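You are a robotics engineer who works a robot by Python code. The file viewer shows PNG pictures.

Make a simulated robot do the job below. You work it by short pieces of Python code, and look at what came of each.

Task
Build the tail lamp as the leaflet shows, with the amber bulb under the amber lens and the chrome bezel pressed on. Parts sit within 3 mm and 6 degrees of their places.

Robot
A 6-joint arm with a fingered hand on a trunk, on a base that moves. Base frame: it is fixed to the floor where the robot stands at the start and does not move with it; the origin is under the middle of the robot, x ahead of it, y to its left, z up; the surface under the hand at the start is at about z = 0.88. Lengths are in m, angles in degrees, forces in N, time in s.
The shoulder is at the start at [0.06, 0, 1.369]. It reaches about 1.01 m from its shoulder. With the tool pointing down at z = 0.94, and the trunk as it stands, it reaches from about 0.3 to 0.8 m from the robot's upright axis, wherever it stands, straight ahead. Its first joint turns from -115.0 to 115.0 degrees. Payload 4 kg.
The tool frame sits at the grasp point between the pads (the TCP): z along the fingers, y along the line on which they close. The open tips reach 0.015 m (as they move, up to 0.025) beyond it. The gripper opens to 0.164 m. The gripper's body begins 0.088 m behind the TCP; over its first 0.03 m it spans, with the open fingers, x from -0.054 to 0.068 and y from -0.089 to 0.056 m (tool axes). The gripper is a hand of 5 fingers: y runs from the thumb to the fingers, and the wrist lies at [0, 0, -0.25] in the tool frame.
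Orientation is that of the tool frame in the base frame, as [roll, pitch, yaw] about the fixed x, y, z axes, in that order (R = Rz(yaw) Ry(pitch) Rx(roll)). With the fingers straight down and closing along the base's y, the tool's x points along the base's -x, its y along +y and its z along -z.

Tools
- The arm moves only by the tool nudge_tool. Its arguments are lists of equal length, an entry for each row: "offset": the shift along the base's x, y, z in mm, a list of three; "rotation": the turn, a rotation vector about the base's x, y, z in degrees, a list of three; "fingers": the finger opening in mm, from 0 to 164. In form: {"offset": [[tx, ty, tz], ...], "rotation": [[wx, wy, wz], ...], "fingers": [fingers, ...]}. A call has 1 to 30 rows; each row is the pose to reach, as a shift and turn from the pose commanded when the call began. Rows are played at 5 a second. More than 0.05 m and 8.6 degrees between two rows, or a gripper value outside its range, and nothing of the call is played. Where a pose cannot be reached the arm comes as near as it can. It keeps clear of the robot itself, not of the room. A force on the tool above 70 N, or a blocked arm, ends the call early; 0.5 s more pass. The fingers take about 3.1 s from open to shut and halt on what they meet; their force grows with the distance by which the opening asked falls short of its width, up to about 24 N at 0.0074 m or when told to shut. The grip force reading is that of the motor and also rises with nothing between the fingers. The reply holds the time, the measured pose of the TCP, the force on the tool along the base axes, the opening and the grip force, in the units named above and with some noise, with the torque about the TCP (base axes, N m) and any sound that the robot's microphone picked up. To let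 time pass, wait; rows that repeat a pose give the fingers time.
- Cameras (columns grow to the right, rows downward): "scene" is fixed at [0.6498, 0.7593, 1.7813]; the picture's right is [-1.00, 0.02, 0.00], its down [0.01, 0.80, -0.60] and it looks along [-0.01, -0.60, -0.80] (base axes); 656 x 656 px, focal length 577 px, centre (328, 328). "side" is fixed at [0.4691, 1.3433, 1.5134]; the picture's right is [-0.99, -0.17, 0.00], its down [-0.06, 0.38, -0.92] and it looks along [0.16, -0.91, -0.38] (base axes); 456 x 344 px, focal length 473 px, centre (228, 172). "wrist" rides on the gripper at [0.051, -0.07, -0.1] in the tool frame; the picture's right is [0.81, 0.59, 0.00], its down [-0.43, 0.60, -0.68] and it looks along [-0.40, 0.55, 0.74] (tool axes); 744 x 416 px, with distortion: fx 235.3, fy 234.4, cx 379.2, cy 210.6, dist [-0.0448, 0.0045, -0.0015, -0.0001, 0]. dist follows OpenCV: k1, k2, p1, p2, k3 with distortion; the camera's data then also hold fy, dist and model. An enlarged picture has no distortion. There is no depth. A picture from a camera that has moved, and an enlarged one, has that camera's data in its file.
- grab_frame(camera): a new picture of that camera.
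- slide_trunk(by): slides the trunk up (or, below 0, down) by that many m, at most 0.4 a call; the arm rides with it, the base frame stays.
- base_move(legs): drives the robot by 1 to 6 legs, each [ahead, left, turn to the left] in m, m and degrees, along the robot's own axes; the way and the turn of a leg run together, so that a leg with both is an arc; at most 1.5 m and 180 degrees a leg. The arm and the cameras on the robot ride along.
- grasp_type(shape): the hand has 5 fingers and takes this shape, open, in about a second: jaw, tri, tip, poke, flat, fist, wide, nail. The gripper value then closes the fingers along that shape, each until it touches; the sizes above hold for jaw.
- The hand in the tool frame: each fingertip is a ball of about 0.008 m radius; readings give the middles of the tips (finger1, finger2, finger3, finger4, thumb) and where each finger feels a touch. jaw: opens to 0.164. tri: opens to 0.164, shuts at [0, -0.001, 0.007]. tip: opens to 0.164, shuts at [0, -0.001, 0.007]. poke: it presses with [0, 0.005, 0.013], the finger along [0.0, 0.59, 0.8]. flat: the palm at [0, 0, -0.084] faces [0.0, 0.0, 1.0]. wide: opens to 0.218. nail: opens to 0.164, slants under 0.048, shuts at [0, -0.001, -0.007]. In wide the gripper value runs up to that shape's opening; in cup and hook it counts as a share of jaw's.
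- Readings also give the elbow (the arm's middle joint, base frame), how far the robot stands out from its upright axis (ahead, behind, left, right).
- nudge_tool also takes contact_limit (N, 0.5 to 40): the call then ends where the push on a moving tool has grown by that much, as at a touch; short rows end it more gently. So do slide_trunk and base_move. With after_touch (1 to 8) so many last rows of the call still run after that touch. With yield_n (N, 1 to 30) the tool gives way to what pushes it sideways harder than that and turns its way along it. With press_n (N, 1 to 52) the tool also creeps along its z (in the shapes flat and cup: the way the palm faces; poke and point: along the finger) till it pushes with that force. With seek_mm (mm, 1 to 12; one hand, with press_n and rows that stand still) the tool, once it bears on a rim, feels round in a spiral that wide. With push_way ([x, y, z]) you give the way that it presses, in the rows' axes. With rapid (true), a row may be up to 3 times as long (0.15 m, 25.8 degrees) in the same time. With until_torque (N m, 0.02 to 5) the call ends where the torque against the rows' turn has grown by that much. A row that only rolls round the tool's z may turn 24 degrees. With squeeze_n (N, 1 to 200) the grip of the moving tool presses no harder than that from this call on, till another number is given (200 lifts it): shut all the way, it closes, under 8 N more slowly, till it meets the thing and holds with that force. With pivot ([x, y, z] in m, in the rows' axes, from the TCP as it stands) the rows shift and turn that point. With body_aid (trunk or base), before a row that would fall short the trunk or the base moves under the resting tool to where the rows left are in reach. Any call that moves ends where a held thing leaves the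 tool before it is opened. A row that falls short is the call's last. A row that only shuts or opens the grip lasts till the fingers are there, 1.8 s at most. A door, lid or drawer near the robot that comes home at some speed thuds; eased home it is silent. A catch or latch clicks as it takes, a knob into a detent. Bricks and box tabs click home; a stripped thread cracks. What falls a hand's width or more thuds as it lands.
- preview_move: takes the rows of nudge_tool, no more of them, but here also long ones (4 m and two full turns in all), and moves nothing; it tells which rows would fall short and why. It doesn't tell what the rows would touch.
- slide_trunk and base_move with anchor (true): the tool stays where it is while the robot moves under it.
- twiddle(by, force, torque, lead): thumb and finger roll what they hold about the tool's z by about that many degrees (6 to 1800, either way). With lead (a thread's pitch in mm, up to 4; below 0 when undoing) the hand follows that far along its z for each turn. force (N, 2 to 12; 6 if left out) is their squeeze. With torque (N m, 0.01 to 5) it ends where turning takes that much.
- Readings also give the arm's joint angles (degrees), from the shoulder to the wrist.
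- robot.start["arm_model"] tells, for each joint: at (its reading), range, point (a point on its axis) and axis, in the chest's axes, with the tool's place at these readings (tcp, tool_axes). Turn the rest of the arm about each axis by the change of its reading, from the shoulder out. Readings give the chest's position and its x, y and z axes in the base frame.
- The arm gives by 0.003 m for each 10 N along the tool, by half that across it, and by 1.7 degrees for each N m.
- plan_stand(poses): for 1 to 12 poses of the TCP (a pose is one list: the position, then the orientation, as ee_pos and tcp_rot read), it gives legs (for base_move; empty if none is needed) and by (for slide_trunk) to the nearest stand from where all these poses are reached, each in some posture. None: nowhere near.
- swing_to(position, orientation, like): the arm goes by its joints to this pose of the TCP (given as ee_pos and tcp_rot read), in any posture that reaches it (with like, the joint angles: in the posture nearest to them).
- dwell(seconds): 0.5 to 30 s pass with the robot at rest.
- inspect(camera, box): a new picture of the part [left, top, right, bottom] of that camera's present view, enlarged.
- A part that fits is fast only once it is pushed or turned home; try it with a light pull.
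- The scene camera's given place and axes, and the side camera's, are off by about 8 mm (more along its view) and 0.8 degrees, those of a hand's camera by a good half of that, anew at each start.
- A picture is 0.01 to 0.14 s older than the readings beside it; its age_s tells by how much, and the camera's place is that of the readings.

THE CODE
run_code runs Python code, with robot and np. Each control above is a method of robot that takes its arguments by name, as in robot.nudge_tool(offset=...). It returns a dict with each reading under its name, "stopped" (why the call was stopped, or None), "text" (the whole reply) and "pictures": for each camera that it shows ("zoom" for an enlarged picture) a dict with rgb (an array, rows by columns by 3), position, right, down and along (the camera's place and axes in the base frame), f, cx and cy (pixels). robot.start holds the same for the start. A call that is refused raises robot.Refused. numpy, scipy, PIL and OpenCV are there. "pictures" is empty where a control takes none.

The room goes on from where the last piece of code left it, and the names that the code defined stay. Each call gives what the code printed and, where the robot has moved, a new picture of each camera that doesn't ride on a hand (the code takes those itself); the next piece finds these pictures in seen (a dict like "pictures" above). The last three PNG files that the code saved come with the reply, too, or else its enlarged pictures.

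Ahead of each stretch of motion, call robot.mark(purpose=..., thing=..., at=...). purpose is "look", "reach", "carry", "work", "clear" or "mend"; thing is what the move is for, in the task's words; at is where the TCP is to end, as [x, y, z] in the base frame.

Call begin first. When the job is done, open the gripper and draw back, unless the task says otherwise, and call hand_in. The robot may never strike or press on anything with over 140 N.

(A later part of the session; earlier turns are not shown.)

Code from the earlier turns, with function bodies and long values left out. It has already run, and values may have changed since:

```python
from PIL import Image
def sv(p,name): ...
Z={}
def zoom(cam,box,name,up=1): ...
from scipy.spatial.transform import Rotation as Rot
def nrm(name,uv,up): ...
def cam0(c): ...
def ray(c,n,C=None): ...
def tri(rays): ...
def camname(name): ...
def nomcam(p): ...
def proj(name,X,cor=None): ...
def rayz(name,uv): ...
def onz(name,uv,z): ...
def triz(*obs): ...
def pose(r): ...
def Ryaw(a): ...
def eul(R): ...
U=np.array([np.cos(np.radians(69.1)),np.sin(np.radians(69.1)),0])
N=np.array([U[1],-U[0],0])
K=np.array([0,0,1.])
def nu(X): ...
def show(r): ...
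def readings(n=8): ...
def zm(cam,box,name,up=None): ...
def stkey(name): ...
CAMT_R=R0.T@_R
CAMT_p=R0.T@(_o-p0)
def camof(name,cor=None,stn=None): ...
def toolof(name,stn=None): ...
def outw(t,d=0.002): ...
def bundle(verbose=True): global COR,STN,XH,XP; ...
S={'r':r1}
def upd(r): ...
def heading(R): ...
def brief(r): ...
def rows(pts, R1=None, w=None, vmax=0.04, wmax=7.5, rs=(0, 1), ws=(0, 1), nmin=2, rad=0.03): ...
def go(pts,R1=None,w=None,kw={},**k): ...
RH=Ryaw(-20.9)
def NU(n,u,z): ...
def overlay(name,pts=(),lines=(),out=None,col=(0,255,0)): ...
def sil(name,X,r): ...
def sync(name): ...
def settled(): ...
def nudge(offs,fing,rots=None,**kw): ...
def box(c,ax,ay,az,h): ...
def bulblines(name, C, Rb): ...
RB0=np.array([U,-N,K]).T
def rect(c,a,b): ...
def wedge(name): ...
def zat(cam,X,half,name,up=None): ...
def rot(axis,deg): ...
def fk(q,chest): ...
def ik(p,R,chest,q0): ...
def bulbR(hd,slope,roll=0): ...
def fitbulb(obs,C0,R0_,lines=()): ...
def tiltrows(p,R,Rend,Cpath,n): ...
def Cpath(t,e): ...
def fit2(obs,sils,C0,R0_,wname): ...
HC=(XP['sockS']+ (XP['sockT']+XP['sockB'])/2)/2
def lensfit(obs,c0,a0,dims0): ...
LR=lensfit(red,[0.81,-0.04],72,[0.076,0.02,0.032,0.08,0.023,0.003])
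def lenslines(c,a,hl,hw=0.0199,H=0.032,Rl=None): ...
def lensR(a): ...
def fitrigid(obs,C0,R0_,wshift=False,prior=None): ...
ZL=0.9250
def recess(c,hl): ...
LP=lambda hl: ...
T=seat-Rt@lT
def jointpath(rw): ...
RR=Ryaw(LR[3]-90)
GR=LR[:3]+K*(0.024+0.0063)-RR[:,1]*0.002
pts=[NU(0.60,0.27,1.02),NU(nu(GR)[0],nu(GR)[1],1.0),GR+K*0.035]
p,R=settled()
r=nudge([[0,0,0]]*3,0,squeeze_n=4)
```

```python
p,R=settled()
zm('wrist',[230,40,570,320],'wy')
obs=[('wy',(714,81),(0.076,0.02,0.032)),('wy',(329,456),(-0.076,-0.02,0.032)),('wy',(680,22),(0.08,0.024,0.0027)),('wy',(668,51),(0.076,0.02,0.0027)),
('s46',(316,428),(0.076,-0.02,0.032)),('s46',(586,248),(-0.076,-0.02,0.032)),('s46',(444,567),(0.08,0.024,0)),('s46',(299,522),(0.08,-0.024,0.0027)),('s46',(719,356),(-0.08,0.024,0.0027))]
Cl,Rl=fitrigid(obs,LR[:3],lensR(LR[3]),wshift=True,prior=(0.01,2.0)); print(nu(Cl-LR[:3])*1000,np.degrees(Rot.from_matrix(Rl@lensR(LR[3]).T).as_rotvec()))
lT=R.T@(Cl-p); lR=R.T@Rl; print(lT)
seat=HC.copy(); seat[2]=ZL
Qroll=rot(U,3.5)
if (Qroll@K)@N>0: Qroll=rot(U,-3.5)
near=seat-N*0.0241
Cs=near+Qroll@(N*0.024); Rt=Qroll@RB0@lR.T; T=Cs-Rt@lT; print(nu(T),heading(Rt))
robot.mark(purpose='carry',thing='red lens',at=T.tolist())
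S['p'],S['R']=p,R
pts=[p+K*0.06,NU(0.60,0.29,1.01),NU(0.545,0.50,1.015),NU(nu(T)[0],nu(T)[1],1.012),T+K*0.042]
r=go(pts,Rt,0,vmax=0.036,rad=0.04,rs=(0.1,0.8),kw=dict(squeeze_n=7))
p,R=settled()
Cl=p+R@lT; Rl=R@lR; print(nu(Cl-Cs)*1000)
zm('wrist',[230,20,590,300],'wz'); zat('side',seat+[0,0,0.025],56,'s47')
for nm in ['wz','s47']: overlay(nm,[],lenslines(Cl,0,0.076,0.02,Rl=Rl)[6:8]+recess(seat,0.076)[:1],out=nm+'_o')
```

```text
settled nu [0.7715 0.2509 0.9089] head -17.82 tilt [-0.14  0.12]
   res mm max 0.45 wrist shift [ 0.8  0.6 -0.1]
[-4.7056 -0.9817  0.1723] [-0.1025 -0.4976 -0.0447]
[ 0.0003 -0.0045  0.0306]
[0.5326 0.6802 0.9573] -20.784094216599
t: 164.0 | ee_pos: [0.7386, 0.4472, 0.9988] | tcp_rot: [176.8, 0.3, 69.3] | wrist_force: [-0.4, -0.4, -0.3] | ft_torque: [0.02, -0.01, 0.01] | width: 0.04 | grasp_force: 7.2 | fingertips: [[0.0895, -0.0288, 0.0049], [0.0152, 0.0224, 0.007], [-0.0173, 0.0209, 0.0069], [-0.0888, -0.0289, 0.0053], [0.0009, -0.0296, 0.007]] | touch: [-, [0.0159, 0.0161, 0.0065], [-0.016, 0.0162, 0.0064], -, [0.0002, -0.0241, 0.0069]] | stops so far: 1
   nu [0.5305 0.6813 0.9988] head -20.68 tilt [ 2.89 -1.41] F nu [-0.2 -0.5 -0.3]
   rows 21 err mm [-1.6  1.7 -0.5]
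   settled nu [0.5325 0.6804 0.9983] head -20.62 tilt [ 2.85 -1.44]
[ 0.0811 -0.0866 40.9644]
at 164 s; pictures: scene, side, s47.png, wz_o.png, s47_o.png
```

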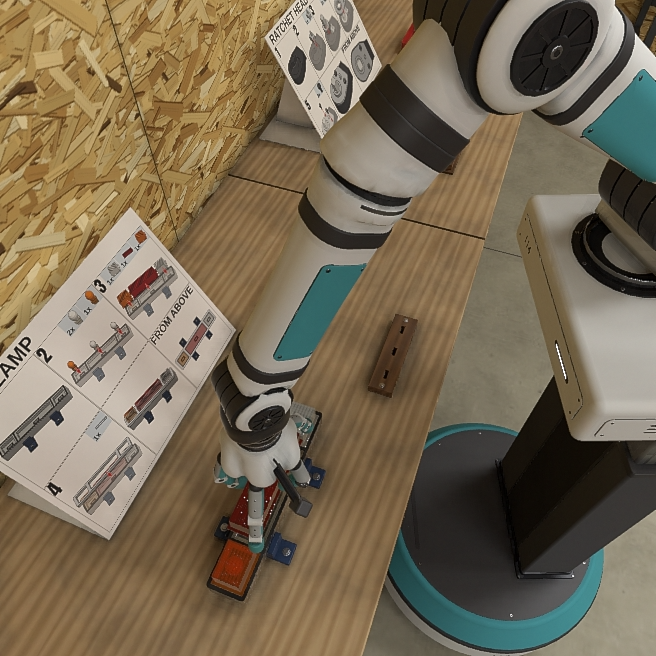

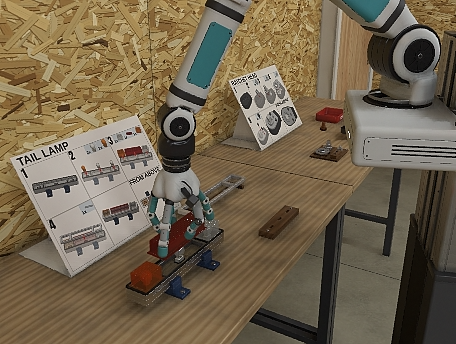

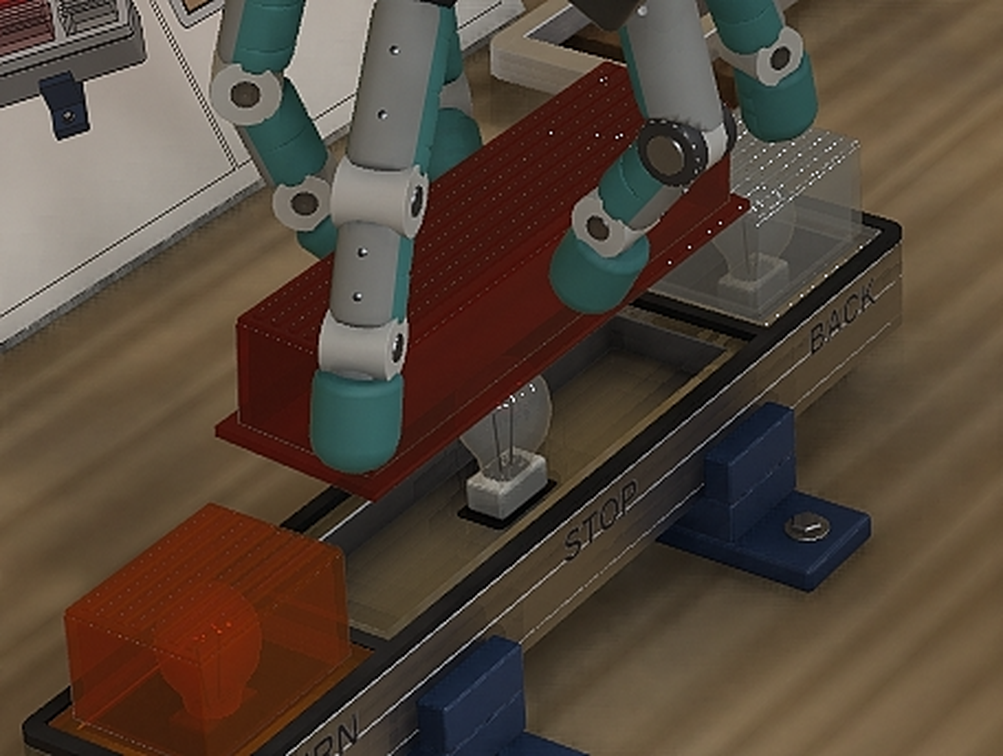

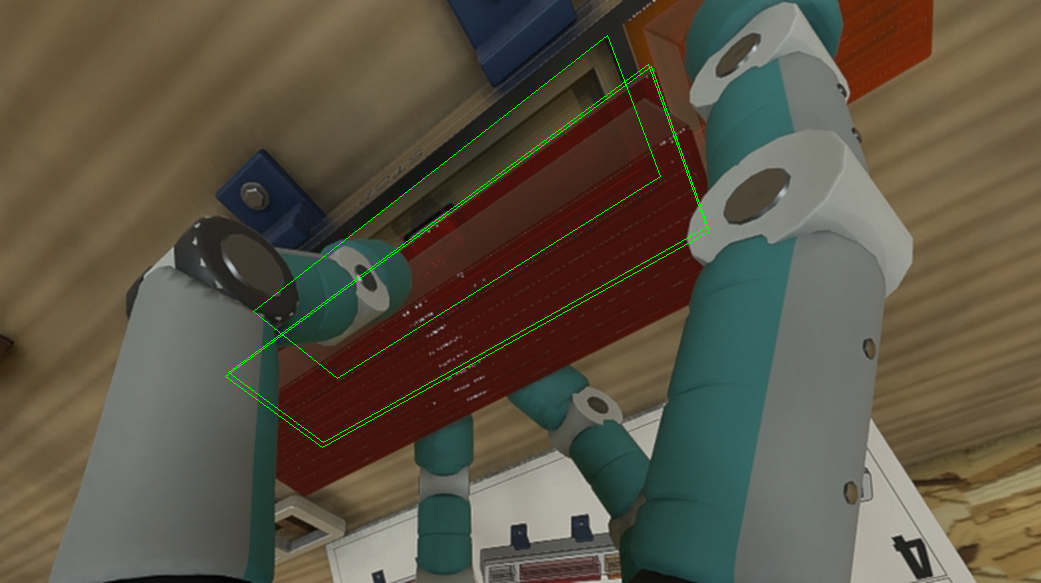

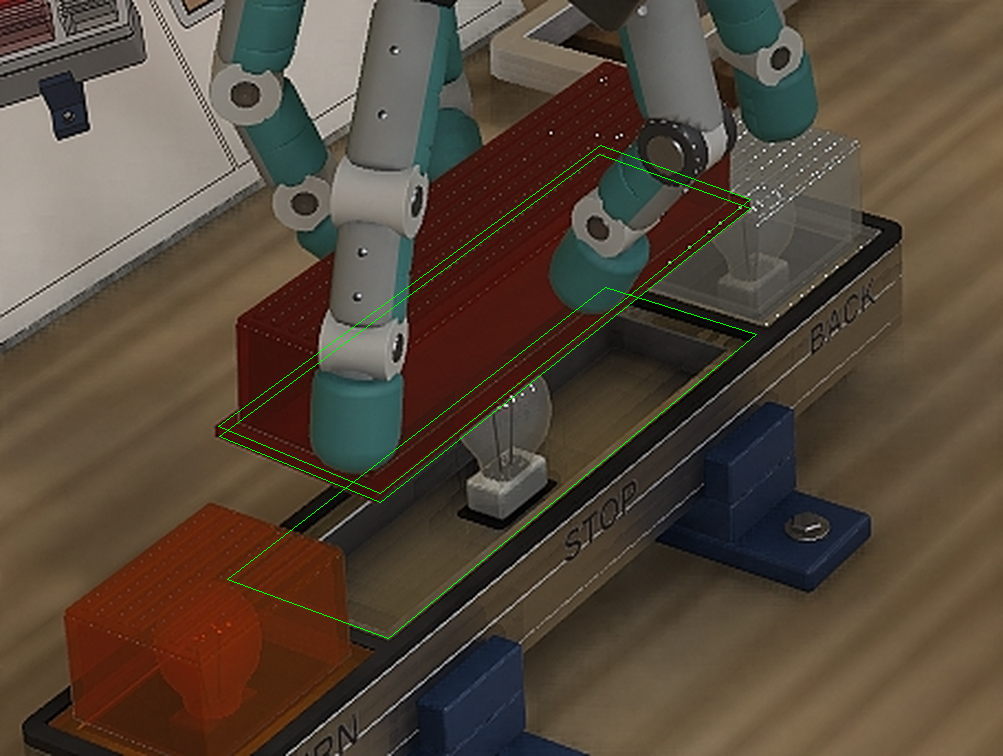

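```python
print(S['p'],nu(S['p']),S['w'],heading(S['R']))
print('T',T,nu(T),'Cs',nu(Cs),'seat',nu(seat))
print(S['r']['text'])
```

```text
[0.7402 0.4455 0.9993] [0.5326 0.6802 0.9993] 0.0 -20.784094216599
T [0.7402 0.4455 0.9573] [0.5326 0.6802 0.9573] Cs [0.5296 0.6805 0.9265] seat [0.5297 0.6805 0.925 ]
t: 164.0
ee_pos: [0.7386, 0.4472, 0.9988]
tcp_rot: [176.8, 0.3, 69.3]
wrist_force: [-0.4, -0.4, -0.3]
ft_torque: [0.02, -0.01, 0.01]
width: 0.04
grasp_force: 7.2
shape: tri
fingertips: [[0.0895, -0.0288, 0.0049], [0.0152, 0.0224, 0.007], [-0.0173, 0.0209, 0.0069], [-0.0888, -0.0289, 0.0053], [0.0009, -0.0296, 0.007]]
touch: [-, [0.0159, 0.0161, 0.0065], [-0.016, 0.0162, 0.0064], -, [0.0002, -0.0241, 0.0069]]
joint angles: [-21.8, 43.8, 0.0, 109.9, -5.7, 24.2, 47.4]
elbow: [0.5243, 0.3723, 1.5956]
joints allow a turn about the tool's z of: [120.0, -220.0]
trunk travel left (down, up): [-0.897, 0.093]
robot x, y, heading: [0.2132, 0.2738, -0.0]
stands out: [0.593, 0.322, 0.309, 0.309]
chest position: [0.2166, 0.2741, 1.3687]
chest axes: [[1.0, -0.0019, -0.0016], [0.0019, 1.0, -0.0016], [0.0016, 0.0016, 1.0]]
stops so far: 1
at 164 s; pictures: none, as the robot has not moved
```

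```python
tips=np.array(S['r']['fingertips'])
for nm,Rr,Tt in [('Rt',Rt,T)]:
    for t in tips: 
        X=Tt+Rr@t; print(nm,((nu(X)-nu(seat))*1000).round(1))
print(Rt.round(3)); print(S['R'].round(3)); print(lT,lR.round(3))
p,R=settled()
print((p-S['p'])*1000)
zat('side',seat+K*0.035,55,'s1'); zat('scene',seat+K*0.03,75,'c1')
r=robot.grab_frame(camera='wrist'); Image.fromarray(r['pictures']['wrist']['rgb']).resize((1488,832),Image.LANCZOS).save('w1.png')
```

```text
Rt [-25.8  89.2  26. ]
Rt [25.5 15.  26.4]
Rt [ 24.1 -17.5  26.4]
Rt [-25.6 -89.1  25.6]
Rt [-26.4   0.6  23.8]
[[ 0.355  0.934  0.046]
 [ 0.935 -0.354 -0.017]
 [ 0.     0.049 -0.999]]
[[ 0.355  0.934  0.046]
 [ 0.935 -0.354 -0.017]
 [ 0.     0.049 -0.999]]
[ 0.0003 -0.0045  0.0306] [[ 1.     0.002  0.   ]
 [ 0.002 -1.    -0.012]
 [ 0.     0.012 -1.   ]]
   settled nu [0.5325 0.6804 0.9983] head -20.62 tilt [ 2.85 -1.44]
[-0.0638  0.1432 -1.0162]
at 164 s; pictures: s1.png, c1.png, w1.png
```

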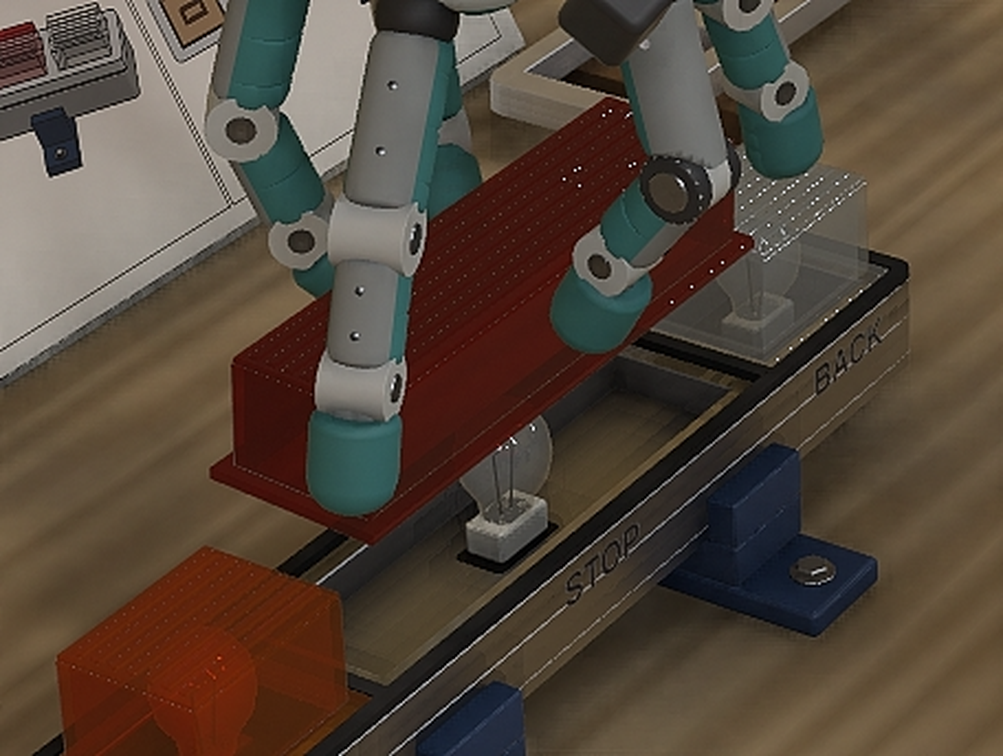

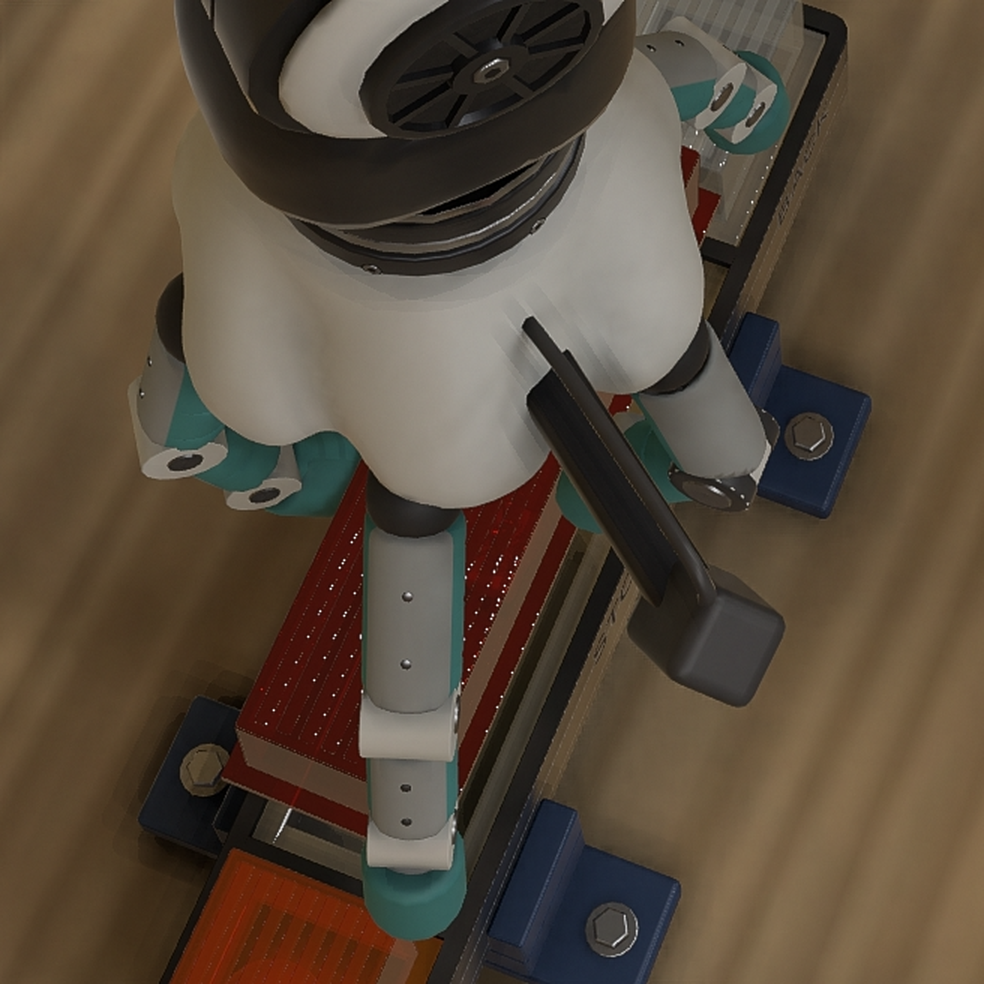

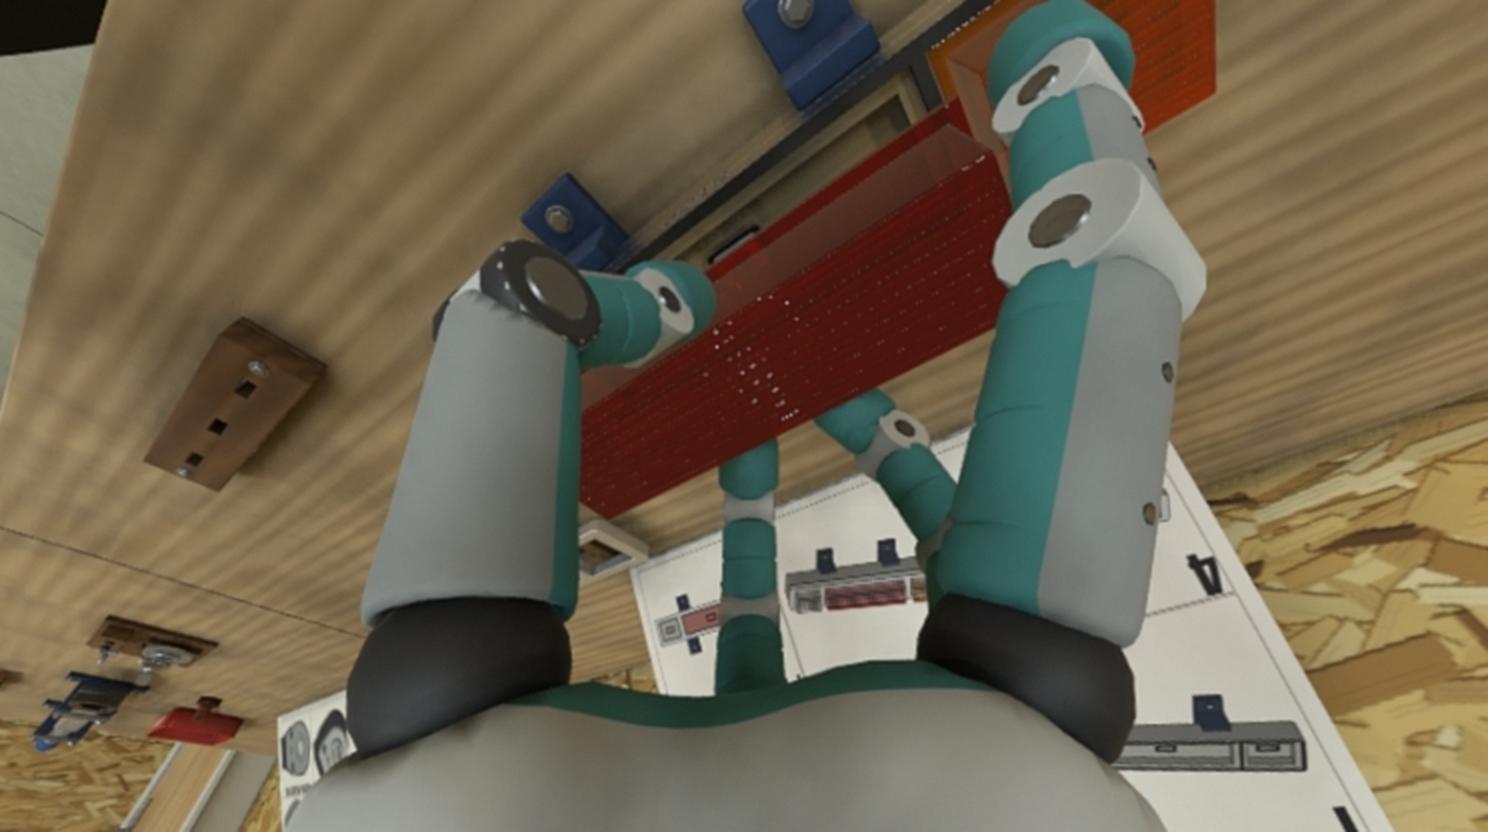

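```python
def lenspose(p,R): return p+R@lT, R@lR
c,Rl=lenspose(p,R); print('now',((nu(c)-nu(seat))*1000).round(1),(RB0.T@Rl).round(3))
Rl8=rot(U,-8)@RB0
if Rl8[:,2]@N>0: Rl8=rot(U,8)@RB0
print((RB0.T@Rl8).round(3), Rl8[:,2]@N)
edge=seat-N*0.0228            # near bottom edge of the flange
Cs8=edge-Rl8[:,1]*0.0239      # Rl[:,1] ~ -N
Rt8=Rl8@lR.T; T8=Cs8-Rt8@lT
print('Cs8',((nu(Cs8)-nu(seat))*1000).round(1),'T8',nu(T8),heading(Rt8))
for t in tips: print(((nu(T8+Rt8@t)-nu(seat))*1000).round(1))
S['p'],S['R']=p,R
```

```text
now [-0.1 -0.1 42.4] [[ 1.    -0.003  0.006]
 [ 0.003  0.998  0.067]
 [-0.006 -0.067  0.998]]
[[ 1.    -0.     0.   ]
 [-0.     0.99   0.139]
 [-0.    -0.139  0.99 ]] -0.13917310096006544
Cs8 [0.9 0.  3.3] T8 [0.5312 0.6802 0.9593] -20.78328317466063
[-26.7  89.2  25.8]
[24.5 15.  30.2]
[ 23.1 -17.5  30.1]
[-26.4 -89.1  25.4]
[-27.    0.6  23.6]
at 164 s; pictures: none, as the robot has not moved
```

```python
def settledN(n=8):
    ps=[];Rs=[]
    for i in range(n):
        r=robot.grab_frame(camera='wrist'); Z['_w']=r['pictures']['wrist']; o,R=nomcam(Z['_w']); Rt_=R@CAMT_R.T; ps.append(o-Rt_@CAMT_p); Rs.append(Rt_)
    ps=np.array(ps); RR=Rot.from_matrix(np.array(Rs)); Rm=RR.mean()
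    print('   sd mm',(ps.std(0)*1000).round(2),'sd deg',np.degrees((RR*Rm.inv()).as_rotvec().std(0)).round(2),'nu',nu(ps.mean(0)),'head %.2f'%heading(Rm.as_matrix()),'tilt',np.degrees(Rm.as_matrix()[:2,2]).round(2))
    return ps.mean(0),Rm.as_matrix()
p,R=settledN(6)
```

```text
sd mm [0. 0. 0.] sd deg [0. 0. 0.] nu [0.5325 0.6804 0.9983] head -20.62 tilt [ 2.85 -1.44]
at 164 s; pictures: none, as the robot has not moved
```

```python
edge=seat-N*0.0234; Cs8=edge-Rl8[:,1]*0.0239; T8=Cs8-Rt8@lT
S['p'],S['R']=p,R
robot.mark(purpose='carry',thing='red lens',at=T8.tolist())
r=go([T8+K*0.006],Rt8,0,kw=dict(contact_limit=3),vmax=0.008,rs=(0,0.6))
print(r['touch'],r['fingertips'])
p,R=settled(); c,Rl=lenspose(p,R); print('lens',((nu(c)-nu(Cs8))*1000).round(1),(Rl8.T@Rl).round(4))
L=lenslines(c,0,0.076,Rl=Rl)
zat('side',seat+U*0.075+K*0.01,24,'s1'); overlay('s1',lines=L+recess(seat,0.076),out='s1o')
zat('side',seat-U*0.075+K*0.01,24,'s2'); overlay('s2',lines=L+recess(seat,0.076),out='s2o')
Image.fromarray(np.hstack([np.array(Image.open('s1.png')),np.array(Image.open('s1o.png'))])).save('a.png')
Image.fromarray(np.hstack([np.array(Image.open('s2.png')),np.array(Image.open('s2o.png'))])).save('b.png')
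r=robot.grab_frame(camera='wrist'); Image.fromarray(r['pictures']['wrist']['rgb']).resize((1488,832),Image.LANCZOS).save('w1.png')
```

```text
t: 165.9 | ee_pos: [0.7376, 0.4464, 0.9658] | tcp_rot: [172.9, -0.1, 69.0] | wrist_force: [0.0, 0.1, 0.1] | ft_torque: [0.0, 0.0, 0.0] | width: 0.04 | grasp_force: 6.7 | fingertips: [[0.0895, -0.0288, 0.0049], [0.0152, 0.0224, 0.007], [-0.0173, 0.0209, 0.0069], [-0.0888, -0.0289, 0.0053], [0.0009, -0.0296, 0.007]] | touch: [-, [0.016, 0.0164, 0.0065], [-0.0162, 0.016, 0.0071], -, [-0.0011, -0.0241, 0.0075]] | stops so far: 1
   nu [0.5298 0.6802 0.9658] head -21.01 tilt [ 6.65 -2.45] F nu [-0.   0.1  0.1]
   rows 6 err mm [-0.7  0.2  0.5]
[None, [0.016, 0.0164, 0.0065], [-0.0162, 0.016, 0.0071], None, [-0.0011, -0.0241, 0.0075]] [[0.0895, -0.0288, 0.0049], [0.0152, 0.0224, 0.007], [-0.0173, 0.0209, 0.0069], [-0.0888, -0.0289, 0.0053], [0.0009, -0.0296, 0.007]]
   settled nu [0.531  0.6803 0.9661] head -21.08 tilt [ 6.65 -2.5 ]
lens [0.3 0.1 6.8] [[ 1.      0.0052 -0.0003]
 [-0.0052  1.     -0.0035]
 [ 0.0003  0.0035  1.    ]]
at 166 s; pictures: scene, side, s2.png, s2o.png, w1.png
```

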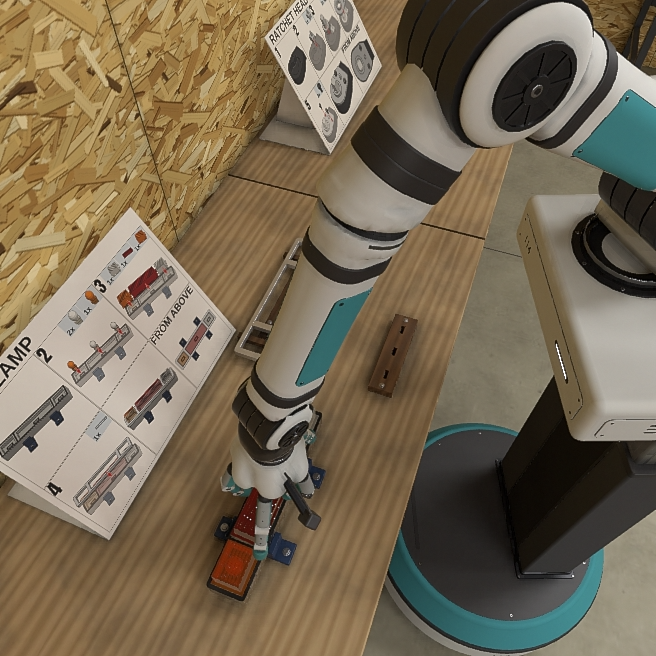

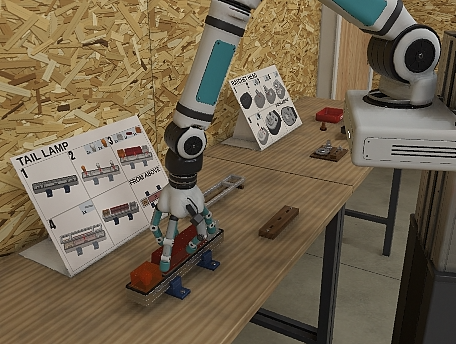

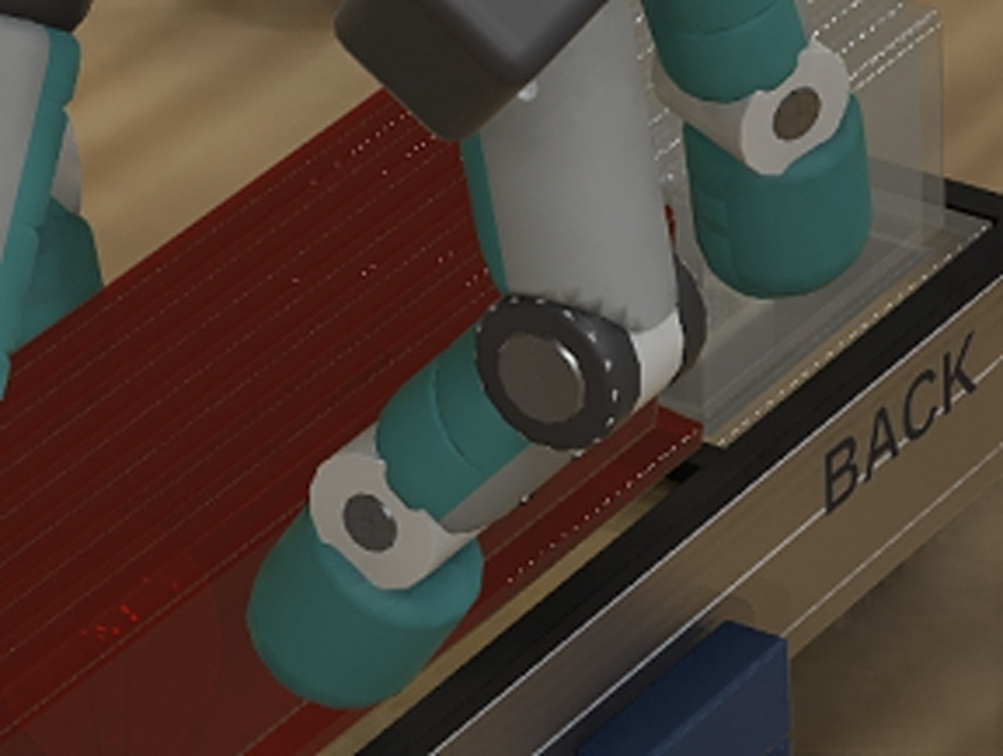

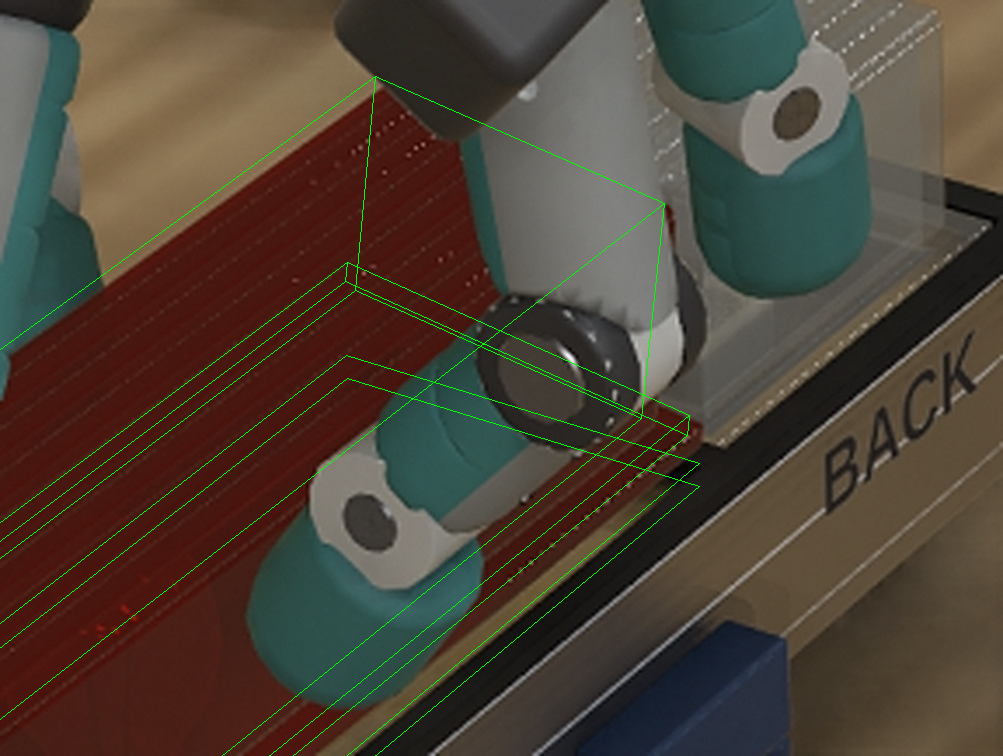

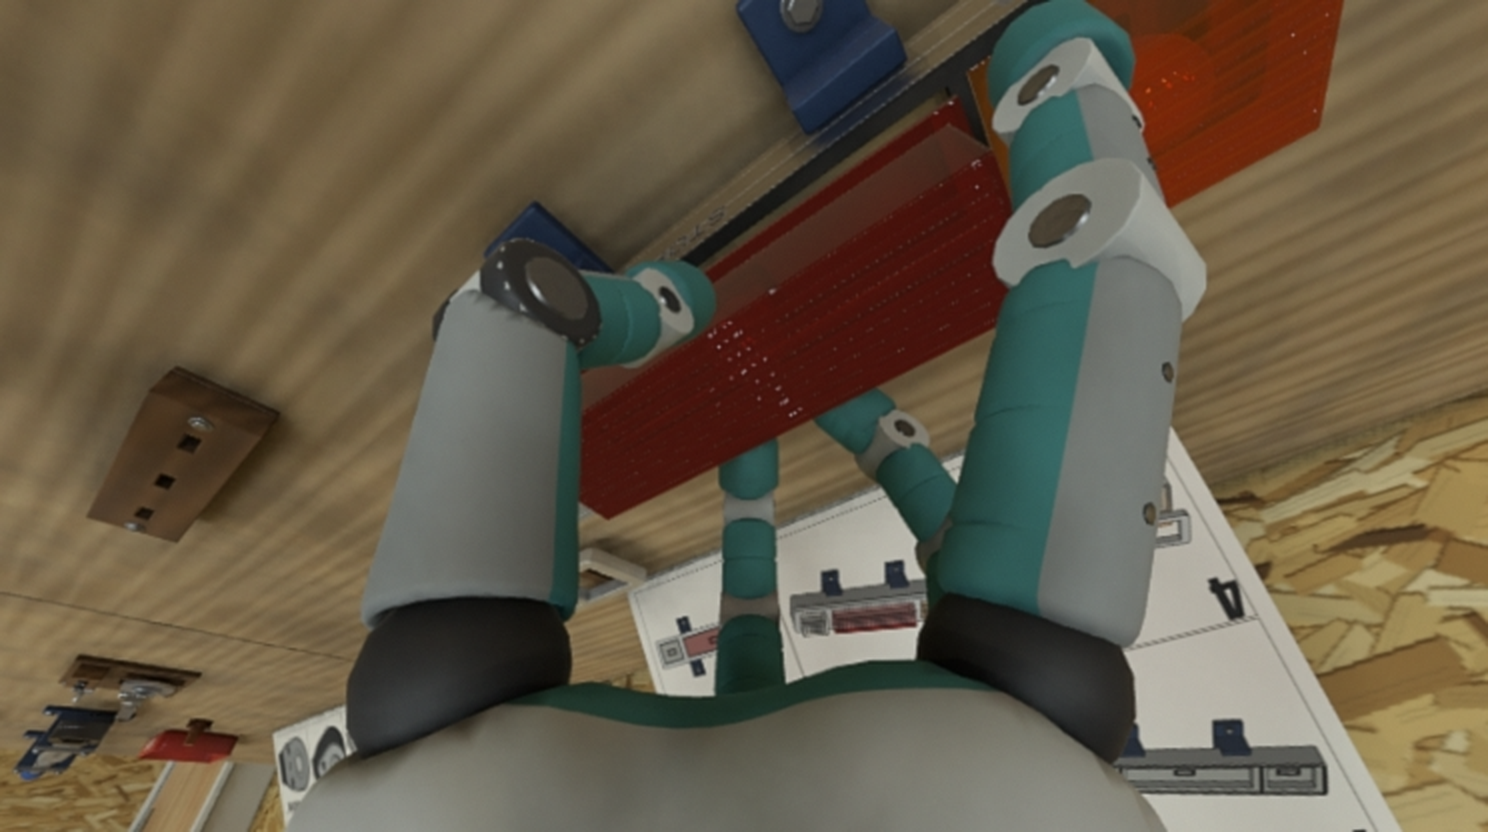

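View a.png

```text
The path a.png is not an absolute path, it should start with `/`. Maybe you meant /a.png?
```

```python
import os; print(os.getcwd())
zm('wrist',[440,20,520,90],'w2'); overlay('w2',lines=L+recess(seat,0.076),out='w2o')
Image.fromarray(np.hstack([np.array(Image.open('w2.png')),np.array(Image.open('w2o.png'))])).save('b.png')
Image.open('a.png').save('a2.png')
zat('scene',seat+U*0.075+K*0.01,26,'c1'); overlay('c1',lines=L+recess(seat,0.076),out='c1o')
Image.fromarray(np.hstack([np.array(Image.open('c1.png')),np.array(Image.open('c1o.png'))])).save('c.png')
for f in ['a2','b','c']: Image.open(f+'.png').save(f+'_.png')
```

```text
/workdir/runs/start0
at 166 s; pictures: c1o.png, c.png, c_.png
```

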